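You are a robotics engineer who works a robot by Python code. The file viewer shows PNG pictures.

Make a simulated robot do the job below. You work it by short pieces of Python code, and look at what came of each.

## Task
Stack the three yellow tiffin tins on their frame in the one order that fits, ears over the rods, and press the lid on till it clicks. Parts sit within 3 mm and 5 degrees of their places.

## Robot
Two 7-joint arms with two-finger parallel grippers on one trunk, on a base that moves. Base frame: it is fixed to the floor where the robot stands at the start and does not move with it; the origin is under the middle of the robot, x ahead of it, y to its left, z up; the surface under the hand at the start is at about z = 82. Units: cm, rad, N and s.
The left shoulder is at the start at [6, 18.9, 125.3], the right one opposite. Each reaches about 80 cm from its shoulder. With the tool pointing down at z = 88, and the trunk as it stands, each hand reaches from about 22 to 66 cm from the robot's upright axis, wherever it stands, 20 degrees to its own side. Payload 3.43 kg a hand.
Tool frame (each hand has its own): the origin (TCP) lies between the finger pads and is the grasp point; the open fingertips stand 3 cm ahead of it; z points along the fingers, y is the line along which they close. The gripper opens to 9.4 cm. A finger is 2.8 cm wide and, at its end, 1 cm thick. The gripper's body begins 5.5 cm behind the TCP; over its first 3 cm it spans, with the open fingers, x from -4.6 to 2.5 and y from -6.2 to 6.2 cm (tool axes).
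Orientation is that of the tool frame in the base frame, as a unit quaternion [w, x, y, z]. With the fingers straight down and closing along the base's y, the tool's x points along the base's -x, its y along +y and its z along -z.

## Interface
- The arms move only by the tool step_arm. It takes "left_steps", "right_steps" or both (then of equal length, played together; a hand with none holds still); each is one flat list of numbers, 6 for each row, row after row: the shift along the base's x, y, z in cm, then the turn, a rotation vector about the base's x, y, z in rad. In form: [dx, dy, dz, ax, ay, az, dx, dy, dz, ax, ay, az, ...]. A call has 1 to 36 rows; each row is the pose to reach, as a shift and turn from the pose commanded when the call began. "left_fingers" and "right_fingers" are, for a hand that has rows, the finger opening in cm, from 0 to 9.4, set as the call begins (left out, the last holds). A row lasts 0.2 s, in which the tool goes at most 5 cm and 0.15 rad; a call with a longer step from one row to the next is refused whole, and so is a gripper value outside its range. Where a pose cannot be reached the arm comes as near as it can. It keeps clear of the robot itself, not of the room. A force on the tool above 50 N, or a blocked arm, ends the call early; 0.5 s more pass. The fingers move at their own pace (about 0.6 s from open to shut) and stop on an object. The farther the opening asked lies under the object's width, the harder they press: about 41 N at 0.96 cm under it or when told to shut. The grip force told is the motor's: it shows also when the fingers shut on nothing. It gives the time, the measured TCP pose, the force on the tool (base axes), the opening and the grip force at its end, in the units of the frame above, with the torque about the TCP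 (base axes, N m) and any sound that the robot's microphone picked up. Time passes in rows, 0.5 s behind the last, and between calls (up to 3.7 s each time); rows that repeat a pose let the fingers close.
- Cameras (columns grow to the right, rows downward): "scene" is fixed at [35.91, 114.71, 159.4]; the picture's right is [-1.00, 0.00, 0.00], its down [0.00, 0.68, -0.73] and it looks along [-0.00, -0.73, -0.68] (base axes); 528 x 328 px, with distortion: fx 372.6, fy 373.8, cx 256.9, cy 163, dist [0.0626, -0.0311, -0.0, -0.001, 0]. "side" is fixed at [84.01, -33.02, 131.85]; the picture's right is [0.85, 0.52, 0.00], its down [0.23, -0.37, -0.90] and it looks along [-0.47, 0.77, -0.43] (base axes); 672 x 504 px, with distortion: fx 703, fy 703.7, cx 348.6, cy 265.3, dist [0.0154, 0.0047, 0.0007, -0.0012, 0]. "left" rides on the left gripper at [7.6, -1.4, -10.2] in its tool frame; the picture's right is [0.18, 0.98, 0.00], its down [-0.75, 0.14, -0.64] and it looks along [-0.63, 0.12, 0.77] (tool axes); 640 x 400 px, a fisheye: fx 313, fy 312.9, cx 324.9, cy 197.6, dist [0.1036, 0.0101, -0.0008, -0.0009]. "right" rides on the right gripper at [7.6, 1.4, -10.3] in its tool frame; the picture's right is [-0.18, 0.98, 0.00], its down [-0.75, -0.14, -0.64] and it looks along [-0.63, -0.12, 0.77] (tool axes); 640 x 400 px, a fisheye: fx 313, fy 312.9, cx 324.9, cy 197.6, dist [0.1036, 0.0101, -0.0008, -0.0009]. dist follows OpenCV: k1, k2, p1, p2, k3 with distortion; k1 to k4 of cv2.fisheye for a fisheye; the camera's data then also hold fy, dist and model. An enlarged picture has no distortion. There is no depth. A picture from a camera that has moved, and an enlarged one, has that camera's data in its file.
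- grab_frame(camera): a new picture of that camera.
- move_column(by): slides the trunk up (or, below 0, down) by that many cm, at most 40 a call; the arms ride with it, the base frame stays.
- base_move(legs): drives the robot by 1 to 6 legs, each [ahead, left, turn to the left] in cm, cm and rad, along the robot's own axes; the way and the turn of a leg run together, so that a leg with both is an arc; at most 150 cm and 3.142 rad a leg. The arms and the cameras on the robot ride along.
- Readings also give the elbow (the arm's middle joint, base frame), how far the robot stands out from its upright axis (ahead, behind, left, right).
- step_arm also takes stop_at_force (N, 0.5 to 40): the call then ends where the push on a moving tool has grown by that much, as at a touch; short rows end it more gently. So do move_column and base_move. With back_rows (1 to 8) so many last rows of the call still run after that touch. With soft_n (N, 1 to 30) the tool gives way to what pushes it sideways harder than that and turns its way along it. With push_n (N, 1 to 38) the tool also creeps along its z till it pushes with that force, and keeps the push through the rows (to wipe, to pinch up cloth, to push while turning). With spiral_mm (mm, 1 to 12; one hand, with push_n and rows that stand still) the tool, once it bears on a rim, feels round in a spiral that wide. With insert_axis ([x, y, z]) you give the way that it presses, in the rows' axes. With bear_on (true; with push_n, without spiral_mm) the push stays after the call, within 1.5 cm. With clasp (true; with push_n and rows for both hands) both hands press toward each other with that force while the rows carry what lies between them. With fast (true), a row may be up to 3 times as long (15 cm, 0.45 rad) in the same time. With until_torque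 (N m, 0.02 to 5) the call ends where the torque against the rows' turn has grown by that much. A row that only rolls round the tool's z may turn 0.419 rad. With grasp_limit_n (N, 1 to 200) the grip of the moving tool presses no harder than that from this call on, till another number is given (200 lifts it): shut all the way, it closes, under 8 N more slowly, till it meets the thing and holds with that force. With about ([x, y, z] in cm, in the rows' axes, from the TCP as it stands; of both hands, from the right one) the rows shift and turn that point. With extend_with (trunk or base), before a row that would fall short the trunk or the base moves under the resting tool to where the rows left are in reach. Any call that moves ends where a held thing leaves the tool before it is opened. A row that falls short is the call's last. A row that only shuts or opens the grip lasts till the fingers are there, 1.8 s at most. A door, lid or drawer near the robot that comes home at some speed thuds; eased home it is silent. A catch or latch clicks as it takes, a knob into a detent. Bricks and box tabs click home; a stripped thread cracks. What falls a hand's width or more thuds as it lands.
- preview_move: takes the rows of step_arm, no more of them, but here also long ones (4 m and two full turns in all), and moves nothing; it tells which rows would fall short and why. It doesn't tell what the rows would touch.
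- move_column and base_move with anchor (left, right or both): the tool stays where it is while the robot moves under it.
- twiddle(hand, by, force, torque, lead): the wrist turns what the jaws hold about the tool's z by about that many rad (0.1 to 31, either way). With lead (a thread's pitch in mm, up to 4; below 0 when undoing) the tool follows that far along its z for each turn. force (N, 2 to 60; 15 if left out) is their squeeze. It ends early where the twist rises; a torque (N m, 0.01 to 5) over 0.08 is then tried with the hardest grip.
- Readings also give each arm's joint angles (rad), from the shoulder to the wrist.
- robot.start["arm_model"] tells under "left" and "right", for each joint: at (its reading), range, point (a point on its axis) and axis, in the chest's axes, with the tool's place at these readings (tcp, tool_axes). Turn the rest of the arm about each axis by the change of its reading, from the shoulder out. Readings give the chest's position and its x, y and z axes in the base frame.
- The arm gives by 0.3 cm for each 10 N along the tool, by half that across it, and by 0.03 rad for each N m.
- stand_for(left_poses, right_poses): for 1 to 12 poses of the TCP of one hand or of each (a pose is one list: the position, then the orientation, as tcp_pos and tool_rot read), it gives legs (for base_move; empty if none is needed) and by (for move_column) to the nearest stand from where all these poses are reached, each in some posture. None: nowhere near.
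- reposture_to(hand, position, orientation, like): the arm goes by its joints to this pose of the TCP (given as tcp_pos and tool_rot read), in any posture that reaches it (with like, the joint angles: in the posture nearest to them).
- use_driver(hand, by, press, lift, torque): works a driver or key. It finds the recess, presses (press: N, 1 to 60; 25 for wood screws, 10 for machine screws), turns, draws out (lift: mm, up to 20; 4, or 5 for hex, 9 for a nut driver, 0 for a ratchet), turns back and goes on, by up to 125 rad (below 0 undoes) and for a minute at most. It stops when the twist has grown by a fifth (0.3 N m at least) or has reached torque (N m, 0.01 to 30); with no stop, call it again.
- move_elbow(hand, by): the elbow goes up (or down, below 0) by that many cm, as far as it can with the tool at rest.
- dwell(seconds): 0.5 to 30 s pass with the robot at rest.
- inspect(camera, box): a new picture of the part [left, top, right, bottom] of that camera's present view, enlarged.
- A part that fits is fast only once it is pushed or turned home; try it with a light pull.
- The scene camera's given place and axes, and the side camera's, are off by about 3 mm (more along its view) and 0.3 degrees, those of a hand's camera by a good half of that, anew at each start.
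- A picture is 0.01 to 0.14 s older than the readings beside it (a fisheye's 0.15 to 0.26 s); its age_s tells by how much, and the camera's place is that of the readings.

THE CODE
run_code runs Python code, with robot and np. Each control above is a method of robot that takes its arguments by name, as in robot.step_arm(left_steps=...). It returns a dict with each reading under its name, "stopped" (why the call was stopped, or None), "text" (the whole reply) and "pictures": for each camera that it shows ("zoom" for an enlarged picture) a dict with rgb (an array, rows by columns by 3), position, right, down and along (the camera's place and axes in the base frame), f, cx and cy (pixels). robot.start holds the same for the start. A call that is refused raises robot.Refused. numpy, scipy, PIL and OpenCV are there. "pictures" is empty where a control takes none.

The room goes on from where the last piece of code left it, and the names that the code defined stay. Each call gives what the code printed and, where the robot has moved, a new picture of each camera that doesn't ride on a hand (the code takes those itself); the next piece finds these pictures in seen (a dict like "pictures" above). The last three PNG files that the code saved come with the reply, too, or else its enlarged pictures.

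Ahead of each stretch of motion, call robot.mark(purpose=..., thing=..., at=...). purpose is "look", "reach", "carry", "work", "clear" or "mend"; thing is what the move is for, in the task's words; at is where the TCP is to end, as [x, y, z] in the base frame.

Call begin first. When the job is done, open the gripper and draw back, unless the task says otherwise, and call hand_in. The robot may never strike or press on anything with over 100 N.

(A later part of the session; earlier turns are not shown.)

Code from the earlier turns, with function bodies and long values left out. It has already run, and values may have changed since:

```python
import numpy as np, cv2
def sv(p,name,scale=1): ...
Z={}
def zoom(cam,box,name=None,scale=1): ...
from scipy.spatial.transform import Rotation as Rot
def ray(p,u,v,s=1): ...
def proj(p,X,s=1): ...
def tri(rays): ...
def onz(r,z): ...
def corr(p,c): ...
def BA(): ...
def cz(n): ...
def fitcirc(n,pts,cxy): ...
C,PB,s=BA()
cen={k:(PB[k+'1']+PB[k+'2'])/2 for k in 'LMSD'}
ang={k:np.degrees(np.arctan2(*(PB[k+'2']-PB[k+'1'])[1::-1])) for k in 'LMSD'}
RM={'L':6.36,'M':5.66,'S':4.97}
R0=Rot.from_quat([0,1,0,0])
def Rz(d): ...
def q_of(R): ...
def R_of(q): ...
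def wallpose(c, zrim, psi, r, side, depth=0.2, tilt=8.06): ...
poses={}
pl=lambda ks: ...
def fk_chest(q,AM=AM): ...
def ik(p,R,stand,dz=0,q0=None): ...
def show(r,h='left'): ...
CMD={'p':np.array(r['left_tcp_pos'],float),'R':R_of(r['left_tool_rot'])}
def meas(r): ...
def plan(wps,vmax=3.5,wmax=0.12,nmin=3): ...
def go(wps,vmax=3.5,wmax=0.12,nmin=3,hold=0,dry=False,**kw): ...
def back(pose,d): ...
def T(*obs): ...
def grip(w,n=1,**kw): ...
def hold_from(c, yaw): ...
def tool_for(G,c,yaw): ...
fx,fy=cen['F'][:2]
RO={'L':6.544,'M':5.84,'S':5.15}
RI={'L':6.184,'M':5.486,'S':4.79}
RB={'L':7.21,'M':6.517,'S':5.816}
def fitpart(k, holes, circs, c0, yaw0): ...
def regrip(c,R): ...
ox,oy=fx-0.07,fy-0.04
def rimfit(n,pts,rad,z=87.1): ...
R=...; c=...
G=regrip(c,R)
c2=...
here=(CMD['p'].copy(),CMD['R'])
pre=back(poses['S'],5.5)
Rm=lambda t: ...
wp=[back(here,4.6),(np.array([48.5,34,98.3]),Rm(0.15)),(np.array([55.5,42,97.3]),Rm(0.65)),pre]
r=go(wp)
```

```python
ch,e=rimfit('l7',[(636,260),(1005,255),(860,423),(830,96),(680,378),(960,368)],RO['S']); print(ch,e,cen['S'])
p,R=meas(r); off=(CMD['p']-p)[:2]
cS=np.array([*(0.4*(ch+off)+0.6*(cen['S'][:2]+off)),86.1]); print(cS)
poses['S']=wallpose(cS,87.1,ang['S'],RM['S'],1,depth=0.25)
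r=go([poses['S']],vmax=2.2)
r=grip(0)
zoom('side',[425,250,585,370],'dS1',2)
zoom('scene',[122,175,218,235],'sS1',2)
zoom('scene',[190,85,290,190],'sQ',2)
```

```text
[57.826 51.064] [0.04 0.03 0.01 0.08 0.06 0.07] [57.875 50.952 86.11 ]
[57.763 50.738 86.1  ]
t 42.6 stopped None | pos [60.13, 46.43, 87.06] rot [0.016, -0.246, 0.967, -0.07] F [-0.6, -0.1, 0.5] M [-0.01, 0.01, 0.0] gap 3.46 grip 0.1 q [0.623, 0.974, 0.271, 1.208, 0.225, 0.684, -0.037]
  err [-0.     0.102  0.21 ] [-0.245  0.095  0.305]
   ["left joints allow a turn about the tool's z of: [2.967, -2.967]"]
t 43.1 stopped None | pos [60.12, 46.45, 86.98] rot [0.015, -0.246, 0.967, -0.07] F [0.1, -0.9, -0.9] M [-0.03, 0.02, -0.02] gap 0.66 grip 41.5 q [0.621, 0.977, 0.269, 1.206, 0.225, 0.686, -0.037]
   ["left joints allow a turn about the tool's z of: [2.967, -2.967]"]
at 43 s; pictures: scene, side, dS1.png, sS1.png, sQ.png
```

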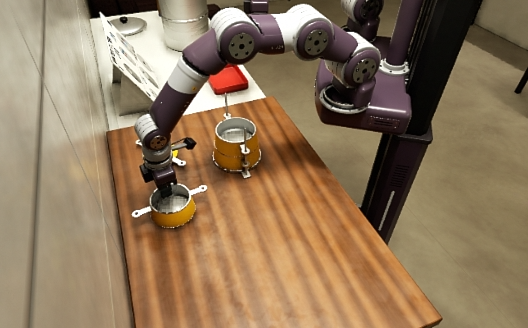

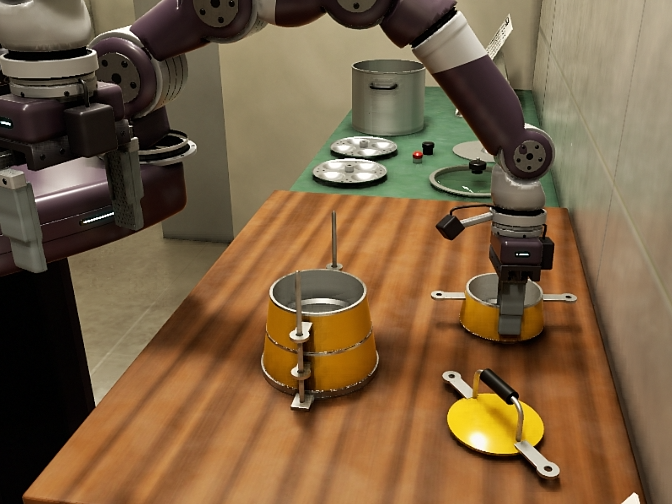

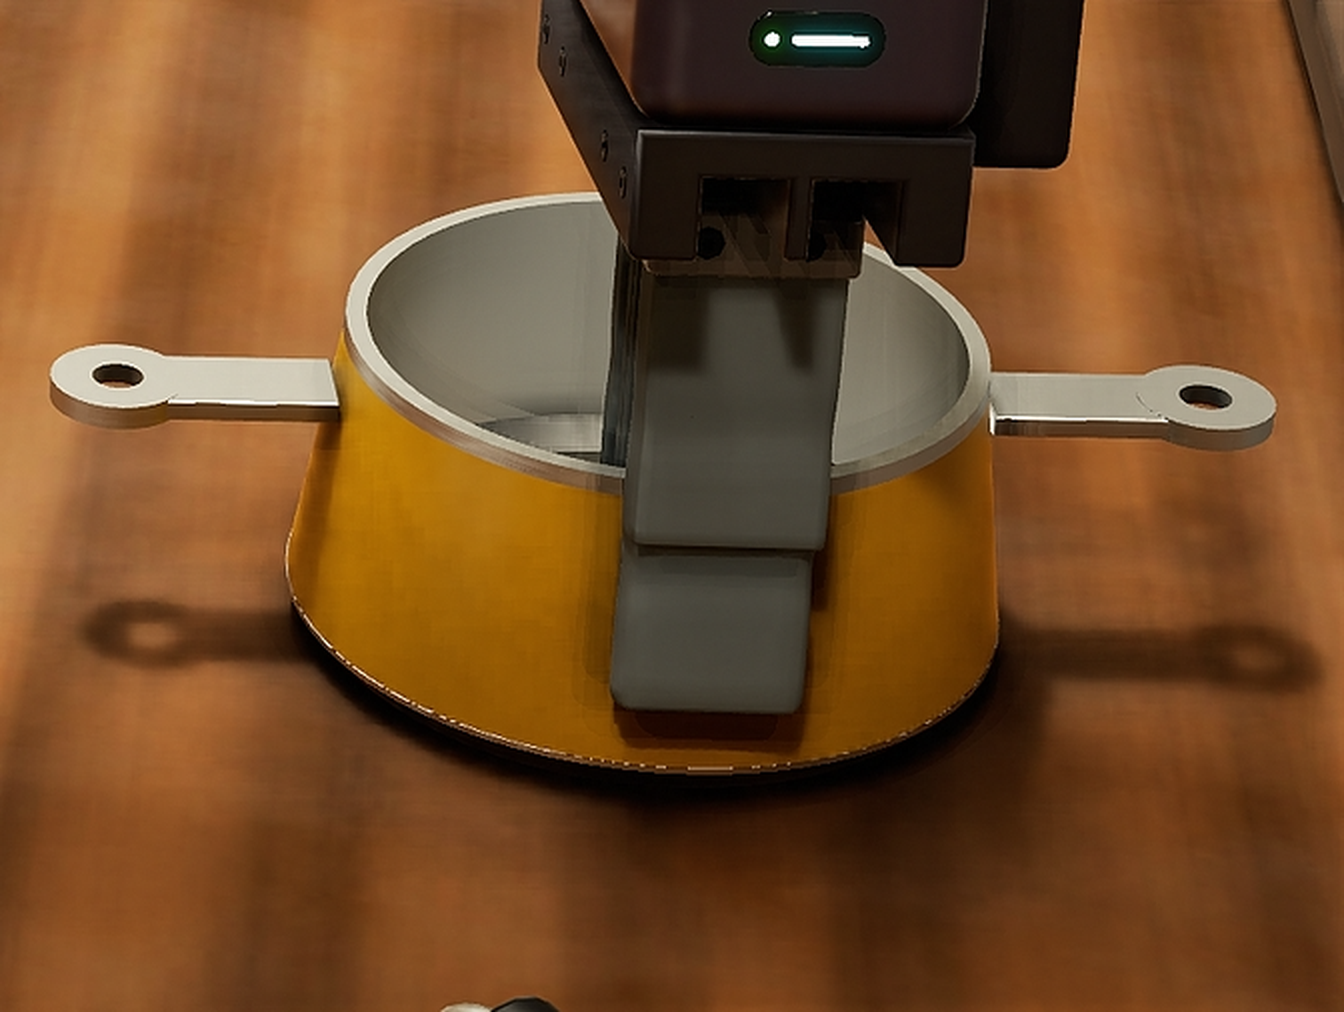

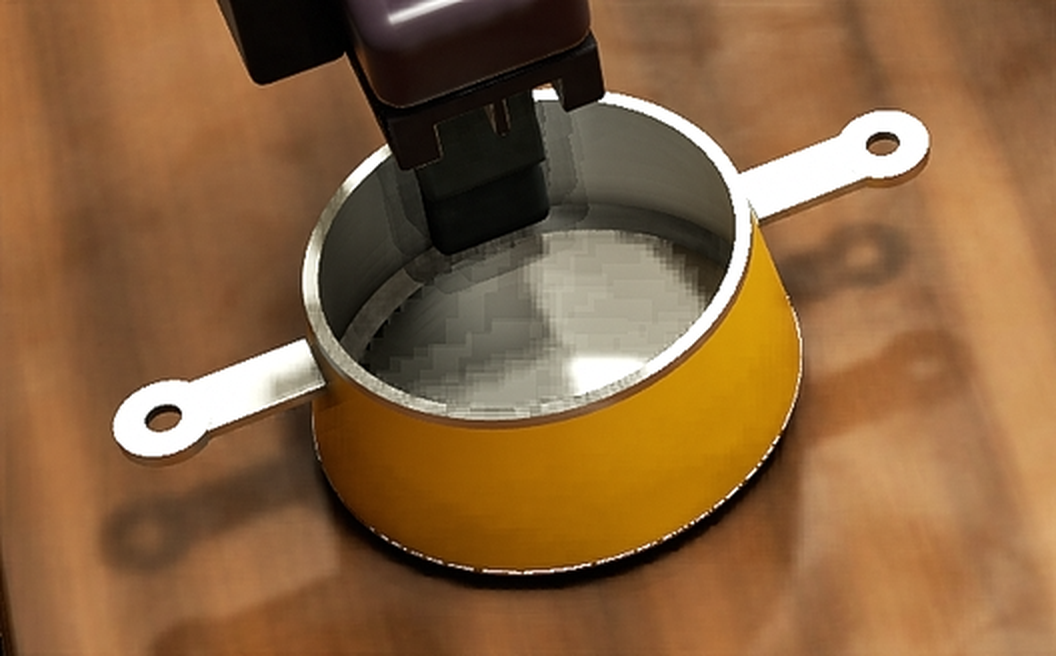

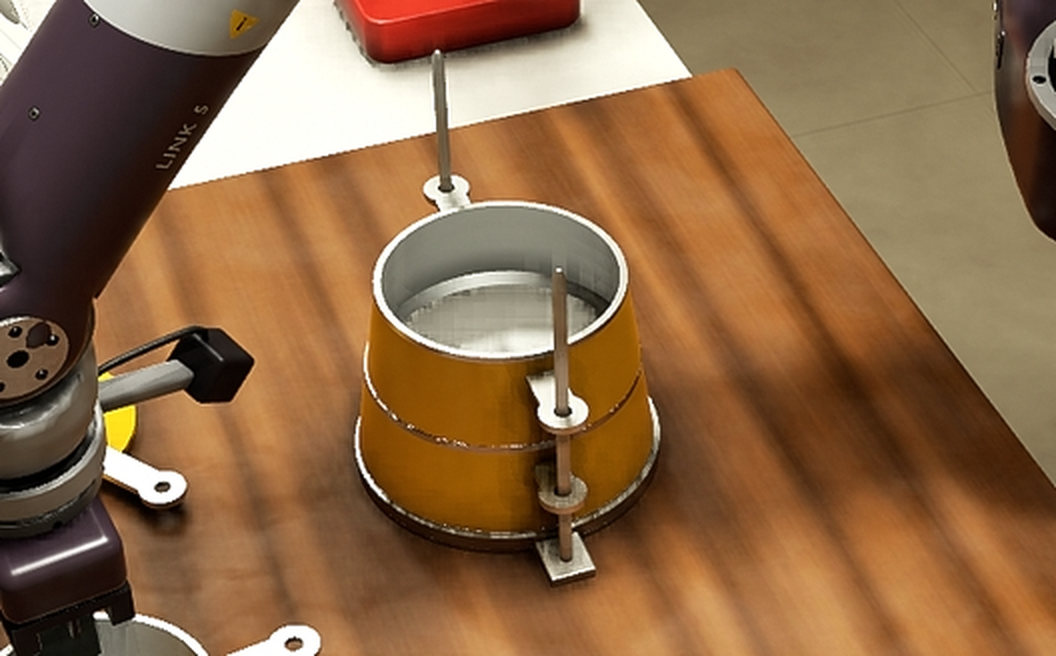

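```python
A0=T(('dF',571,325),('sF',435,51)); B0=T(('dF',737,50),('sF',557,269))
A1=T(('dQ',549,356),('sQ',438,51)); B1=T(('dQ',710,92),('sQ',559,268))
PB['At']=PB['At']+np.array([*(A1-A0)[:2],0]); PB['Bt']=PB['Bt']+np.array([*(B1-B0)[:2],0])
fx,fy=((PB['At']+PB['Bt'])/2)[:2]; fyaw=np.degrees(np.arctan2(*(PB['Bt']-PB['At'])[1::-1])); print(fx,fy,fyaw)
a=T(('dS1',118,374),('sS1',882,143)); b=T(('dS1',1205,396),('sS1',163,417))
cS=(a+b)/2; yS=np.degrees(np.arctan2(*(b-a)[1::-1])); print(cS,yS)
G=hold_from(cS,yS); print(G[0])
wp=[tool_for(G,*w) for w in [([57.7,50.4,91.5],yS+3),([54.5,46,102],yS+28),([49,38.5,105.6],yS+55),([fx,fy,105],fyaw),([fx,fy,100.6],fyaw)]]
print(go(wp,dry=True))
robot.mark(purpose='carry',thing='small yellow tiffin tin',at=[float(v) for v in tool_for(G,[fx,fy,96.1],fyaw)[0]])
r=go(wp)
zoom('side',[245,180,395,300],'dP',2)
zoom('scene',[190,75,290,150],'sP',2)
```

```text
[45.038 20.907 99.14 ] [0.018 0.018]
[39.006 37.449 99.147] [0.01 0.01]
[44.92  20.87  99.102] [0.039 0.039]
[38.943 37.405 99.149] [0.034 0.034]
41.95186741220819 29.123032212724073 109.90834135243742
[50.257 46.463 86.108] [0.008 0.008]
[65.709 54.933 86.11 ] [0.021 0.021]
[57.983 50.698 86.109] 28.728448654794484
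[-0.218 -4.864  0.741]
19 every row is in reach
[[ 60.128  46.32   87.868   0.     -0.      0.004]
 [ 60.111  46.266  89.858   0.     -0.      0.021]
 [ 60.063  46.121  92.647   0.     -0.      0.059]
 [ 59.881  45.728  95.453  -0.     -0.      0.131]
 [ 59.538  45.055  98.23   -0.     -0.      0.235]
 [ 59.081  44.219 100.672  -0.     -0.      0.353]
 [ 58.561  43.333 102.472  -0.     -0.      0.467]
 [ 57.941  42.424 103.648  -0.     -0.      0.568]
 [ 57.092  41.376 104.707  -0.     -0.      0.668]
 [ 56.066  40.211 105.574  -0.     -0.      0.768]
 [ 54.922  38.96  106.15    0.     -0.      0.868]
 [ 53.715  37.648 106.341   0.     -0.      0.968]
 [ 52.035  35.91  106.314   0.     -0.      1.087]
 [ 49.945  33.832 106.235   0.     -0.      1.219]
 [ 48.006  31.936 106.092   0.     -0.      1.335]
 [ 46.775  30.744 105.877   0.     -0.      1.407]
 [ 46.599  30.575 104.922   0.     -0.      1.417]
 [ 46.599  30.575 102.604   0.     -0.      1.417]
 [ 46.599  30.575 101.341   0.     -0.      1.417]]
t 47.3 stopped None | pos [46.51, 30.51, 101.38] rot [-0.058, 0.814, -0.576, 0.042] F [0.4, 0.2, -0.9] M [0.02, -0.04, 0.01] gap 0.65 grip 41.1 q [0.197, 0.138, 0.424, 2.009, -0.129, 0.44, 2.087]
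  err [-0.089 -0.065  0.039] [-0.033 -0.175  0.019]
   ["left joints allow a turn about the tool's z of: [5.061, -0.873]"]
at 47 s; pictures: scene, side, dP.png, sP.png
```

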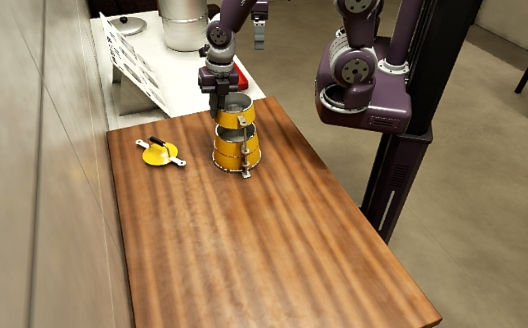

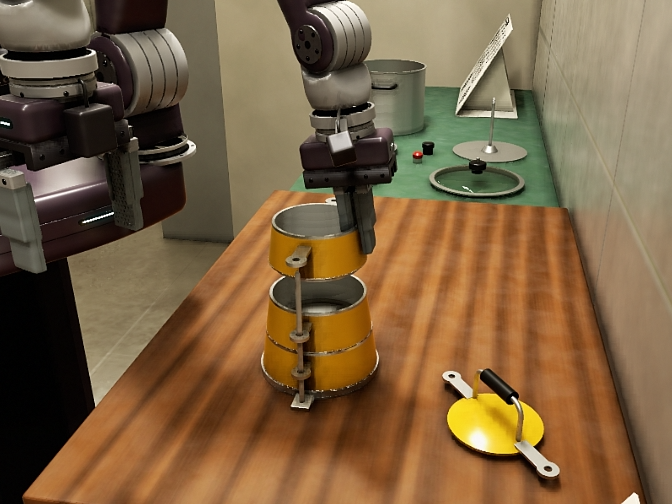

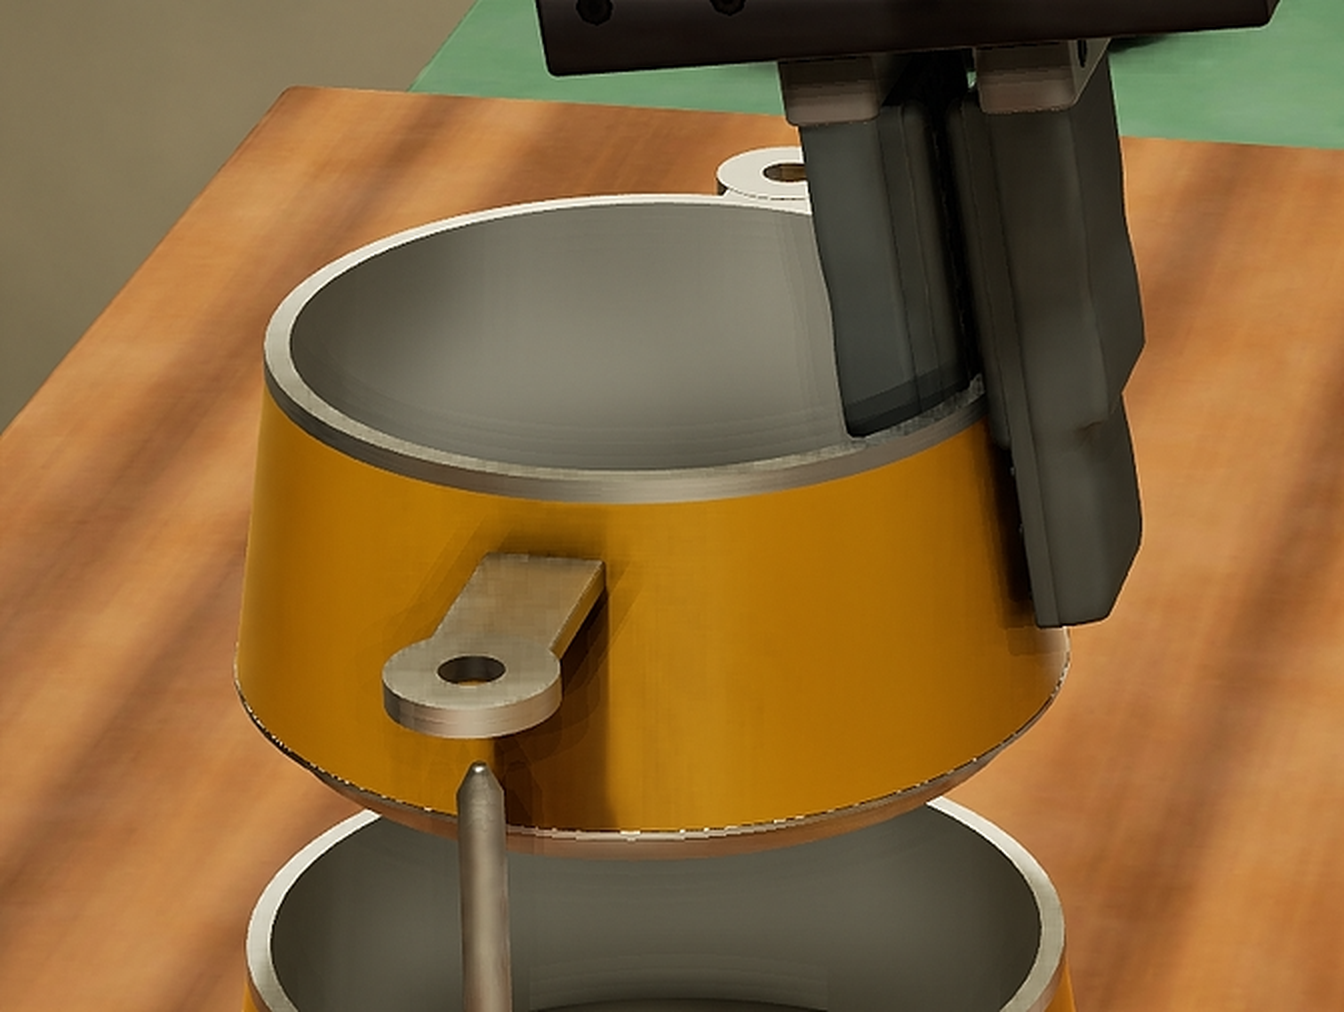

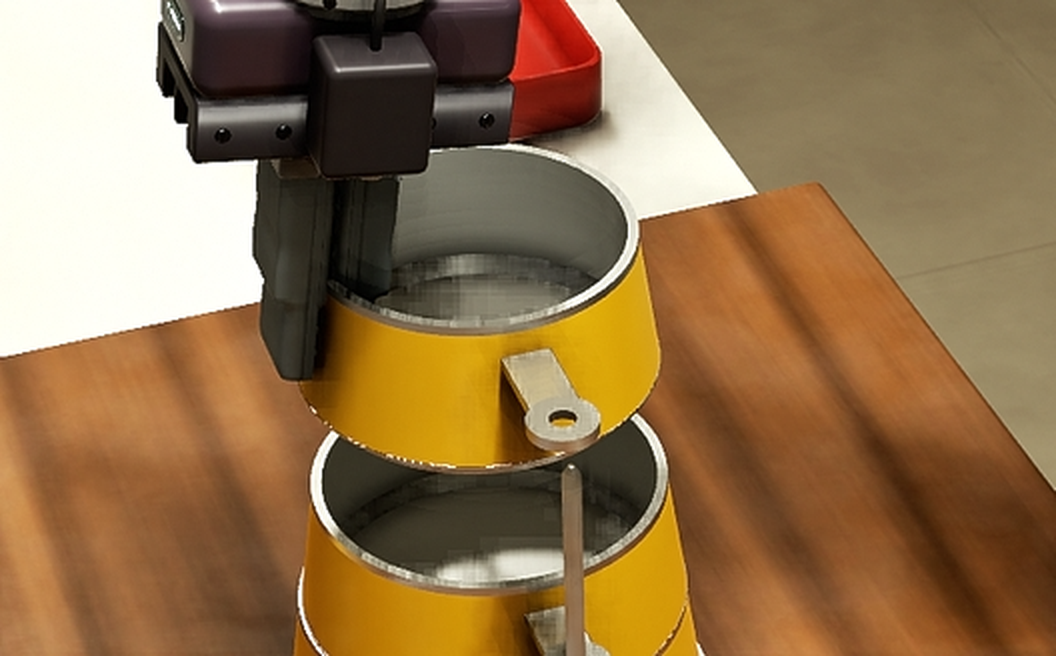

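```python
c,R=fitpart('S',[('dP',471,669,-1),('dP',791,172,1),('sP',563,417,1)],
 [('dP',RO['S'],0.99,[(265,345),(640,193)]),('dP',RI['S'],0.99,[(290,343),(640,202),(630,470)]),('dP',RB['S'],-3.81,[(233,665),(640,836),(1070,655)]),
  ('sP',RO['S'],0.99,[(639,230),(490,143)]),('sP',RI['S'],0.99,[(627,228)]),('sP',RB['S'],-3.81,[(661,355),(470,467)])],[fx,fy,100.6],110)
assert np.linalg.norm(c[:2]-[fx,fy])<0.4
G=regrip(c,R)
wp=[tool_for(G,[fx,fy,99.9],fyaw),tool_for(G,[fx,fy,95.6],fyaw)]
r=go(wp,vmax=0.5,stop_at_force=4.5)
zoom('side',[240,210,410,420],'dP',2)
zoom('scene',[185,90,295,190],'sP',2)
```

```text
centre [ 42.127  28.927 100.624] tilt [0.321 0.028] yaw 109.61 res [ 0.  -0.9 -0.8 -1.3 -1.3  1.3 -1.7 -0.3  0.  -0.3  0.6  0.3 -2.1  0.2  1.2 -1.   0.9  1.2 -3.1  0.2  0. ]
A-rod [ 0.135 -0.221  1.462] B-rod [ 0.216 -0.172  1.551]
t 50.3 stopped stopped in row 12 (left hand): the force on the tool changed by as much as was asked; the commanded pose now lies on the row's line, as far along as the tool got | pos [46.38, 30.69, 96.94] rot [-0.059, 0.817, -0.572, 0.043] F [1.0, 0.0, 0.1] M [-0.03, -0.07, 0.01] gap 0.65 grip 40.8 q [0.204, 0.218, 0.506, 1.99, -0.188, 0.3, 2.154]
  err [0. 0. 0.] [0. 0. 0.]
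   ["left joints allow a turn about the tool's z of: [5.236, -0.873]", "stopped in row 12 (left hand): the force on the tool changed by as much as was asked; the commanded pose now lies on the row's line, as far along as the tool got"]
at 50 s; pictures: scene, side, dP.png, sP.png
```

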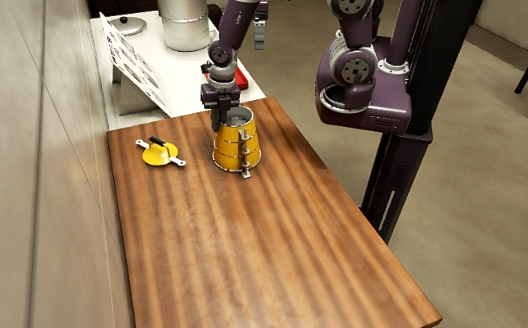

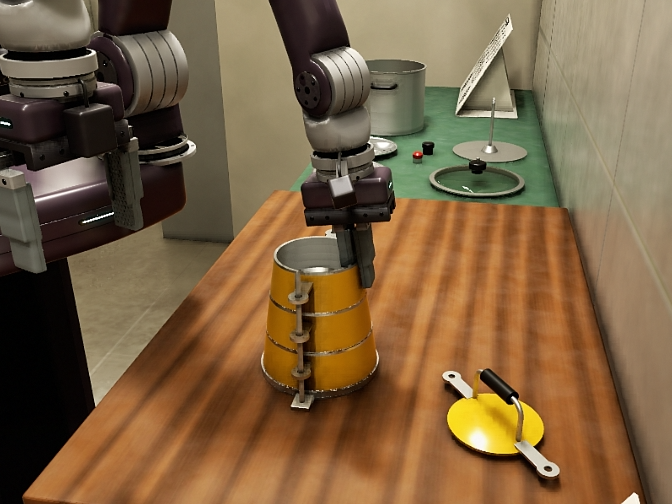

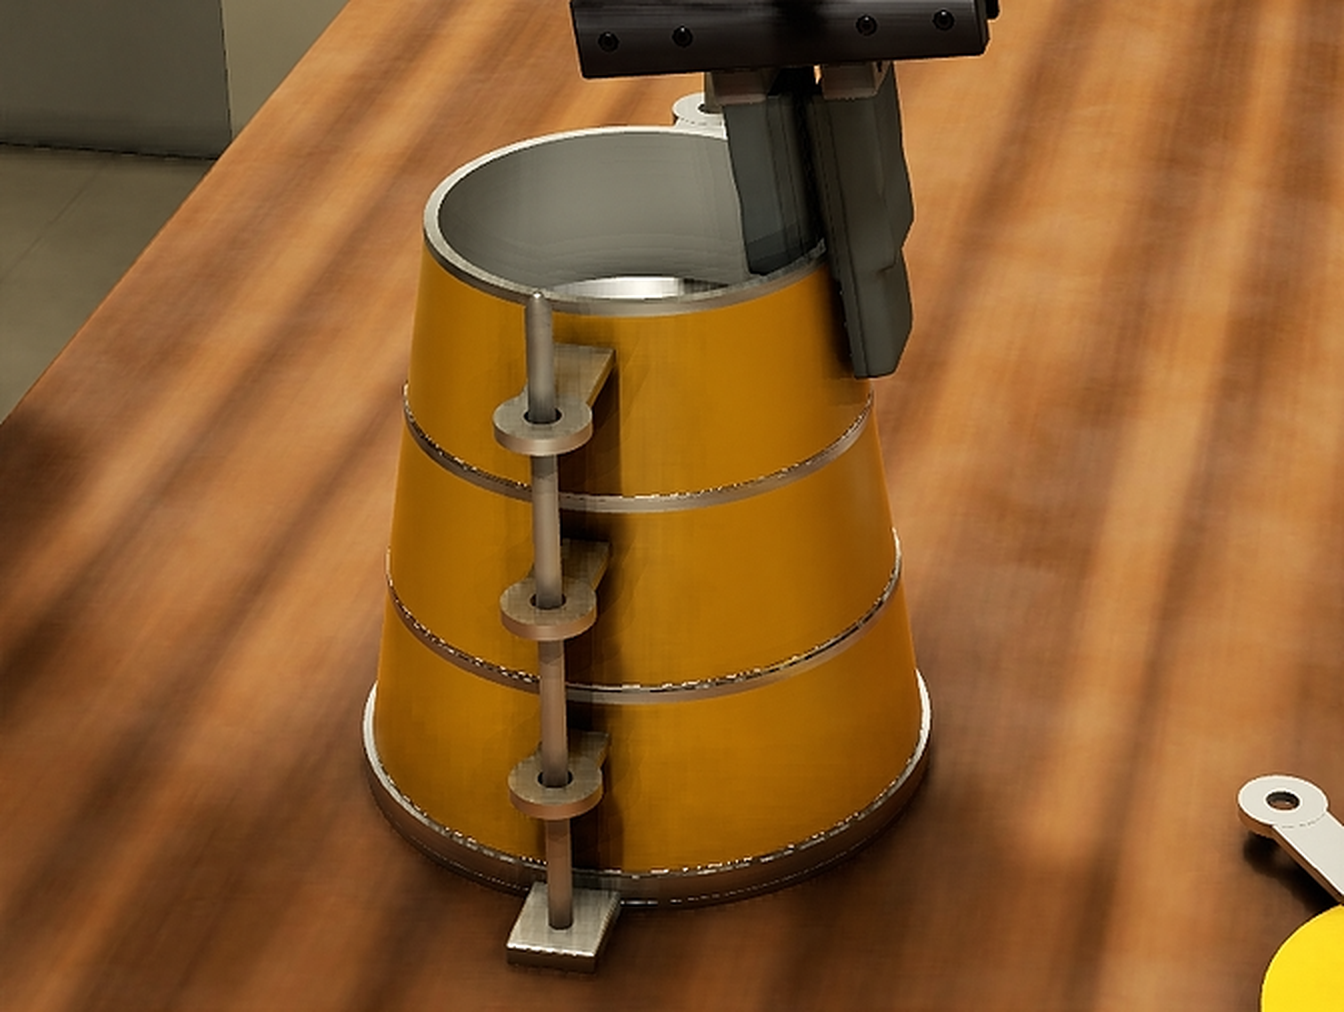

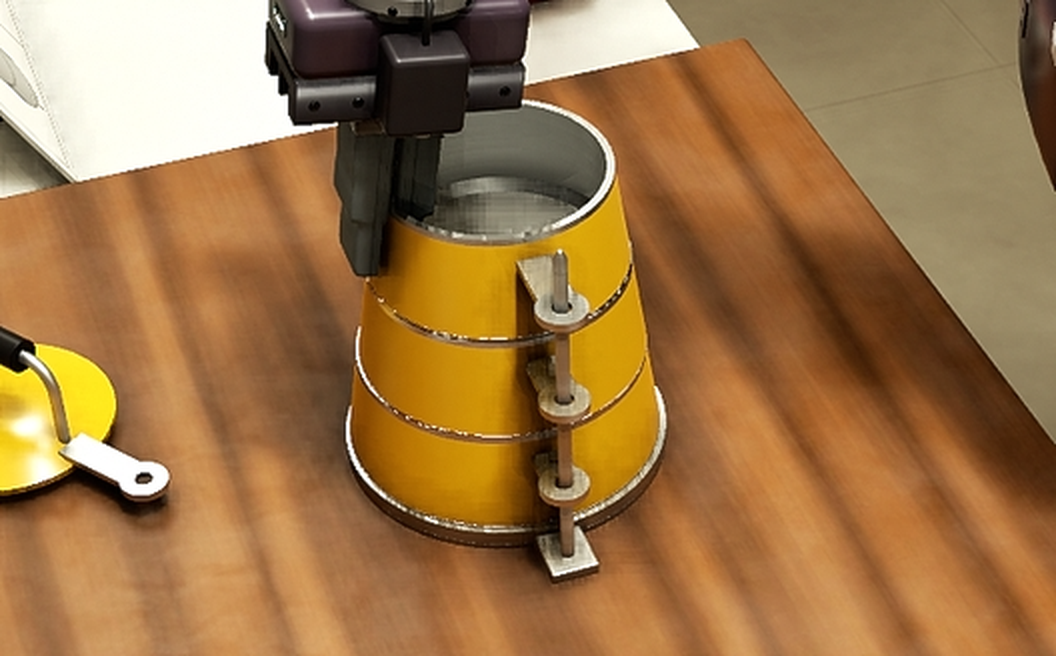

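```python
c3,R3=fitpart('S',[('dP',543,416,-1),('sP',561,307,1)],
 [('dP',RO['S'],0.99,[(423,215),(640,126)]),('dP',RI['S'],0.99,[(440,213),(640,133),(630,298)]),('dP',RB['S'],-3.81,[(405,400),(630,497)]),
  ('sP',RO['S'],0.99,[(615,165)]),('sP',RI['S'],0.99,[(606,163)])],[fx,fy,96.1],110)
assert abs(c3[2]-96.12)<0.2
poses['D']=(np.array([cen['D'][0],cen['D'][1],87.1]),Rz(ang['D'])*R0)
robot.mark(purpose='clear',thing='small yellow tiffin tin',at=[46.5,30.5,102.0])
r=grip(3.5)
here=(CMD['p'].copy(),CMD['R'])
pre=back(poses['D'],6.0)
Rm=lambda t: Rot.from_rotvec((pre[1]*here[1].inv()).as_rotvec()*t)*here[1]
wp=[back(here,4.6),(np.array([50.5,30.2,103]),Rm(0.2)),(np.array([61,29,100]),Rm(0.75)),pre]
print(go(wp,dry=True))
robot.mark(purpose='reach',thing='lid',at=[float(v) for v in poses['D'][0]])
r=go(wp)
Z['l8']=robot.grab_frame(camera='left')['pictures']['left']; sv(Z['l8'],'l8.png',2)
zoom('side',[425,360,585,485],'dD1',2)
zoom('side',[240,190,410,420],'dQ',2)
```

```text
centre [41.97  29.127 96.147] tilt [0.131 0.098] yaw 110.15 res [-0.  -1.3  0.4  0.6  0.4  0.  -1.5 -1.4  0.6  0.8 -3.2  0.6  0.2  0.1  0.1]
A-rod [ 0.056  0.008 -2.991] B-rod [-0.02  0.   -2.95]
t 50.9 stopped None | pos [46.51, 30.81, 96.91] rot [-0.059, 0.817, -0.572, 0.043] F [-0.7, -0.3, 0.2] M [-0.01, -0.01, -0.02] gap 3.54 grip 0.0 q [0.202, 0.216, 0.508, 1.99, -0.188, 0.3, 2.154]
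   ["left joints allow a turn about the tool's z of: [5.236, -0.873]"]
11 every row is in reach
[[ 46.033  30.643  98.302   0.      0.      0.   ]
 [ 45.764  30.542 100.559   0.      0.      0.   ]
 [ 46.759  30.384 102.282  -0.004   0.005   0.026]
 [ 50.507  30.199 103.     -0.018   0.024   0.127]
 [ 53.744  29.886 102.662  -0.032   0.043   0.228]
 [ 57.048  29.48  101.786  -0.048   0.063   0.339]
 [ 59.972  29.113 100.574  -0.062   0.082   0.441]
 [ 62.2    28.88   99.006  -0.073   0.097   0.519]
 [ 64.043  28.701  96.391  -0.082   0.109   0.584]
 [ 65.041  28.614  94.241  -0.088   0.116   0.62 ]
 [ 65.459  28.582  93.1    -0.09    0.118   0.636]]
t 53.5 stopped None | pos [65.47, 28.48, 93.17] rot [0.004, 0.957, -0.289, -0.001] F [-0.3, 0.4, -0.3] M [-0.01, 0.01, 0.02] gap 3.54 grip 0.0 q [0.208, 0.988, 0.173, 1.061, 0.007, 0.923, 2.604]
  err [ 0.011 -0.102  0.07 ] [-0.406  0.242 -0.116]
   ["left joints allow a turn about the tool's z of: [5.585, -0.349]"]
at 54 s; pictures: scene, side, l8.png, dD1.png, dQ.png
```

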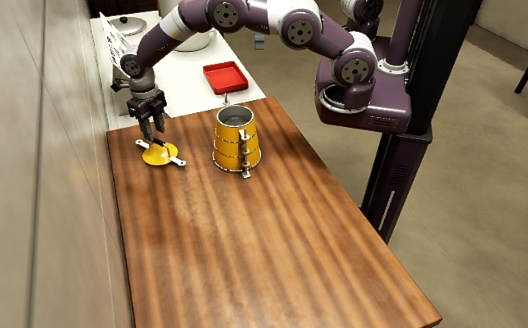

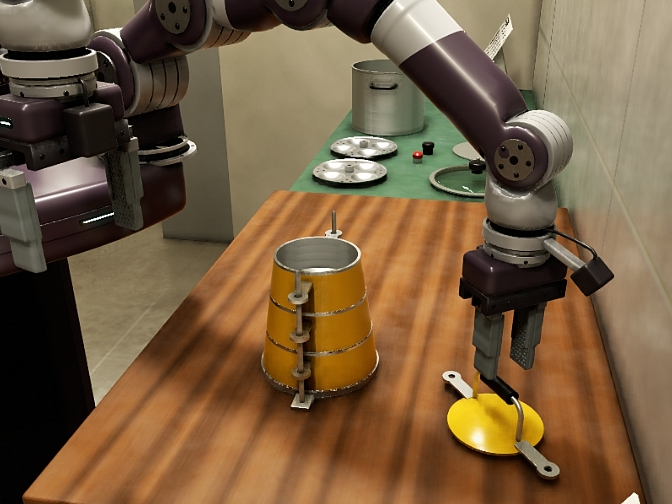

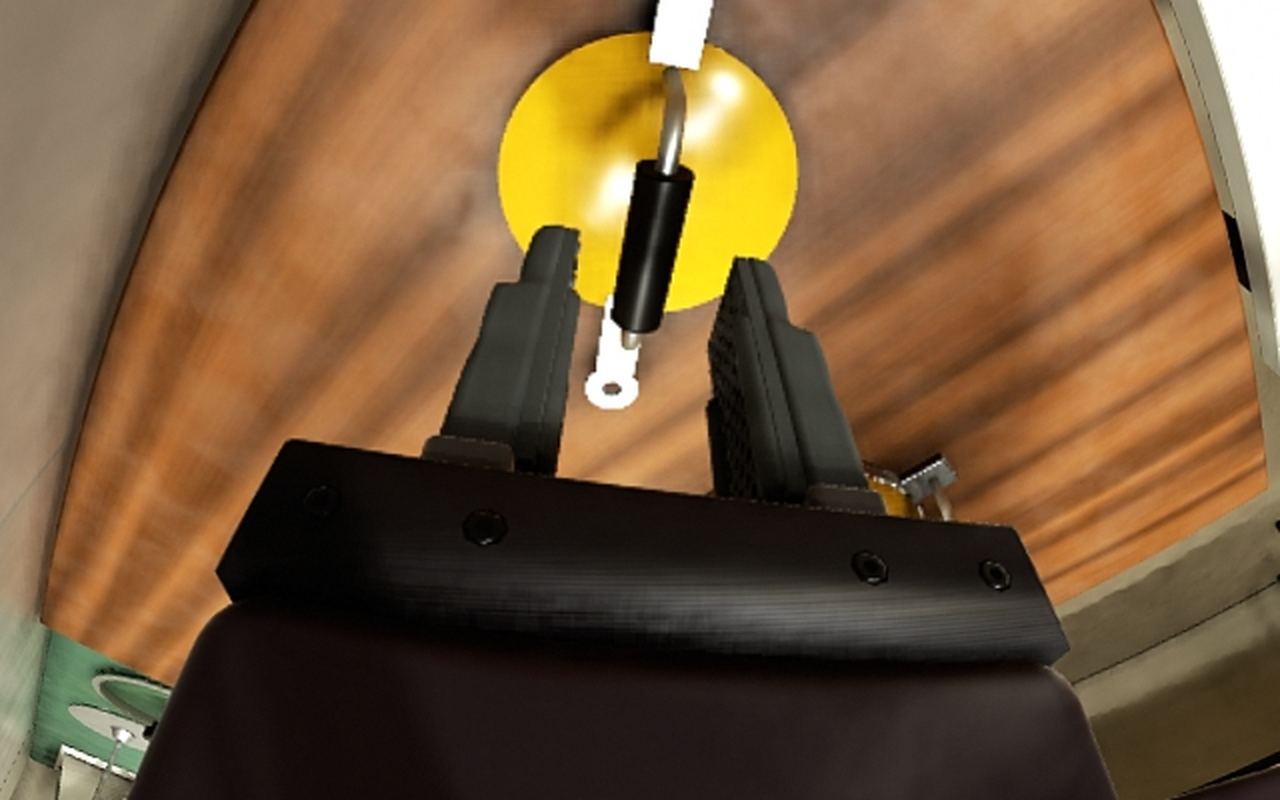

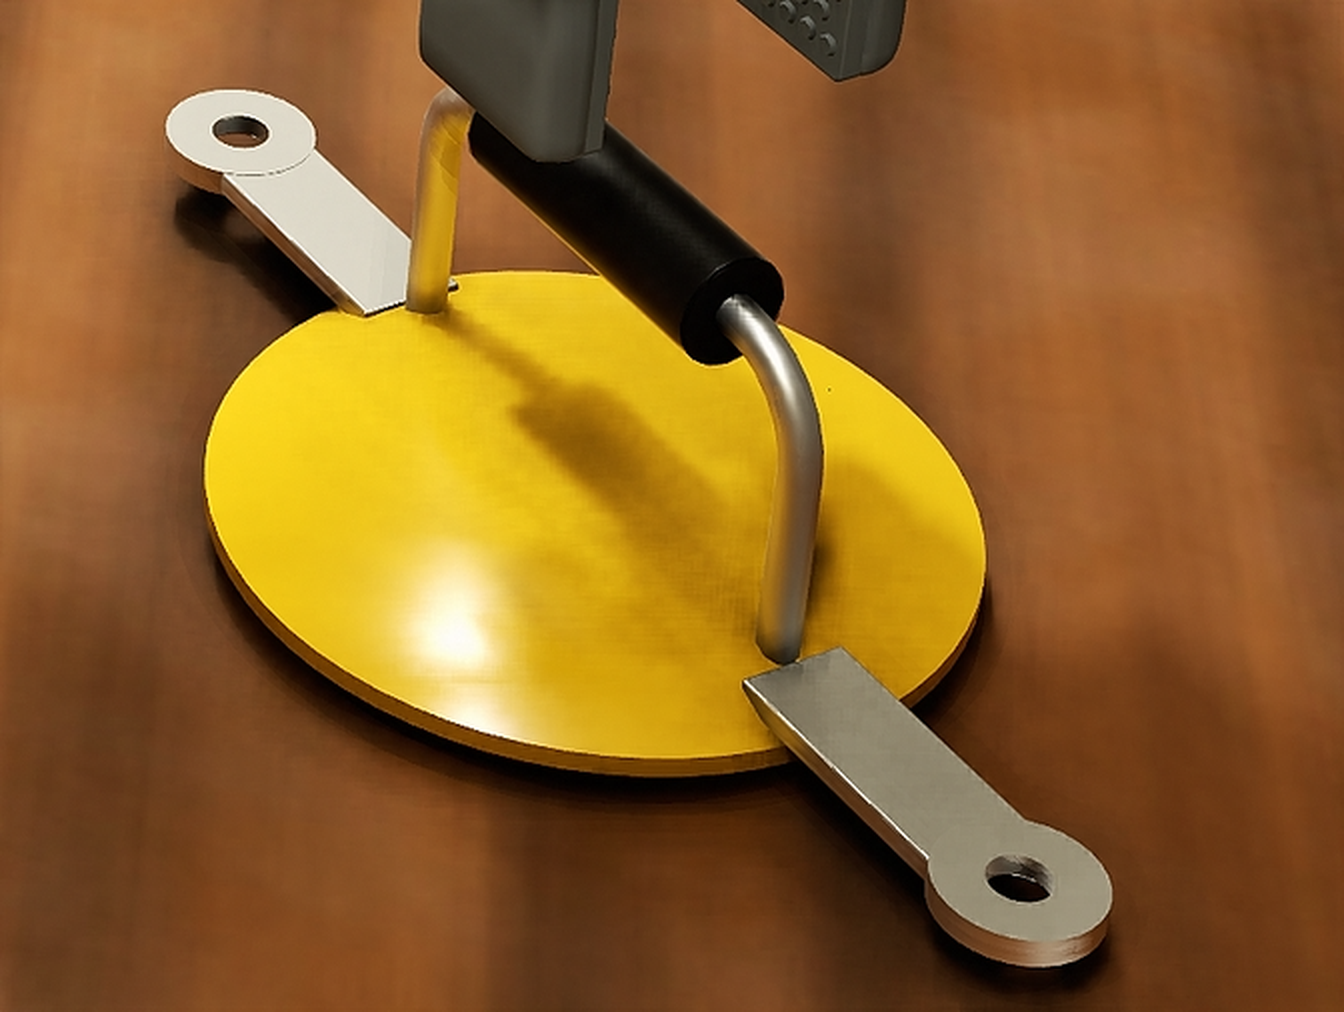

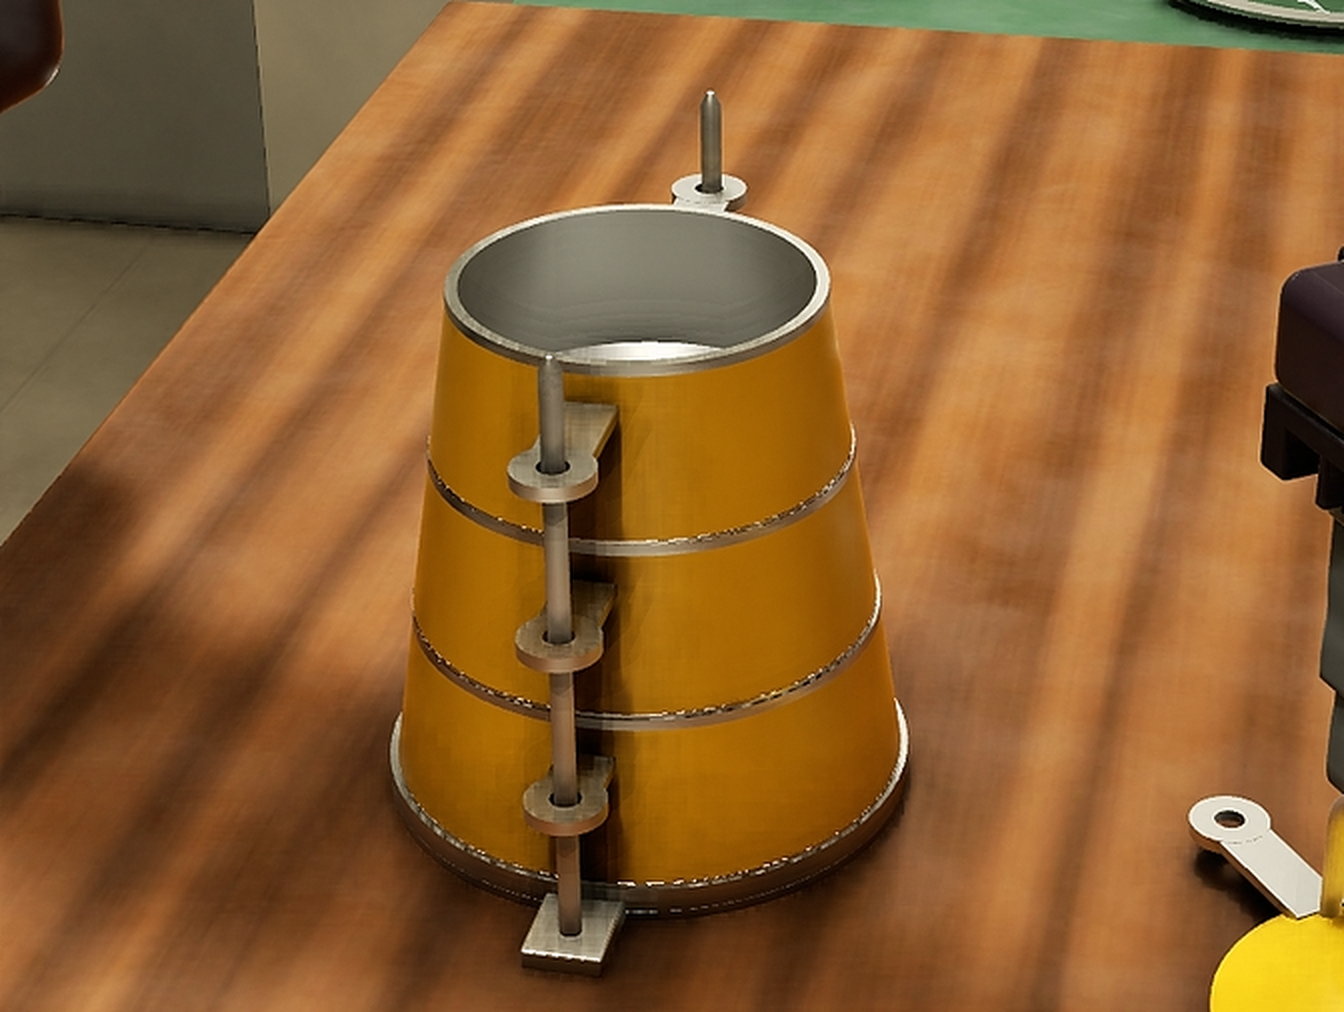

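```python
ch,e=rimfit('l8',[(498,172),(798,168),(610,36),(700,306),(540,72),(760,72)],5.21,82.58); print(ch,e,cen['D'])
print(onz(ray(cz('l8'),612,388,2),83.1),PB['D2'])
p,R=meas(r); off=(CMD['p']-p)[:2]
cD=0.5*(ch+off)+0.5*(cen['D'][:2]+off); print(cD)
poses['D']=(np.array([*cD,87.1]),Rz(ang['D'])*R0)
r=go([poses['D']],vmax=2.2)
r=grip(0)
zoom('side',[425,360,585,485],'dD1',2)
zoom('scene',[118,125,206,180],'sD1',2)
Z['l9']=robot.grab_frame(camera='left')['pictures']['left']; sv(Z['l9'],'l9.png',2)
```

```text
[65.22  28.659] [ 0.02 -0.04 -0.04  0.07  0.05  0.09] [65.459 28.582 83.105]
[57.949 33.462 83.1  ] [58.099 33.451 83.106]
[65.329 28.722]
t 54.7 stopped None | pos [65.46, 28.78, 87.12] rot [0.003, 0.957, -0.29, 0.0] F [0.3, 0.0, -0.3] M [0.0, 0.02, -0.01] gap 3.54 grip 0.1 q [0.208, 1.105, 0.197, 1.004, 0.007, 0.836, 2.601]
  err [0.131 0.058 0.02 ] [-0.329  0.099 -0.226]
   ["left joints allow a turn about the tool's z of: [5.585, -0.349]"]
t 55.5 stopped None | pos [65.47, 28.77, 87.1] rot [0.003, 0.957, -0.29, -0.001] F [0.5, 1.2, -0.1] M [0.01, -0.03, 0.01] gap 1.94 grip 41.1 q [0.208, 1.107, 0.197, 1.002, 0.007, 0.838, 2.601]
   ["left joints allow a turn about the tool's z of: [5.585, -0.349]"]
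at 56 s; pictures: scene, side, dD1.png, sD1.png, l9.png
```

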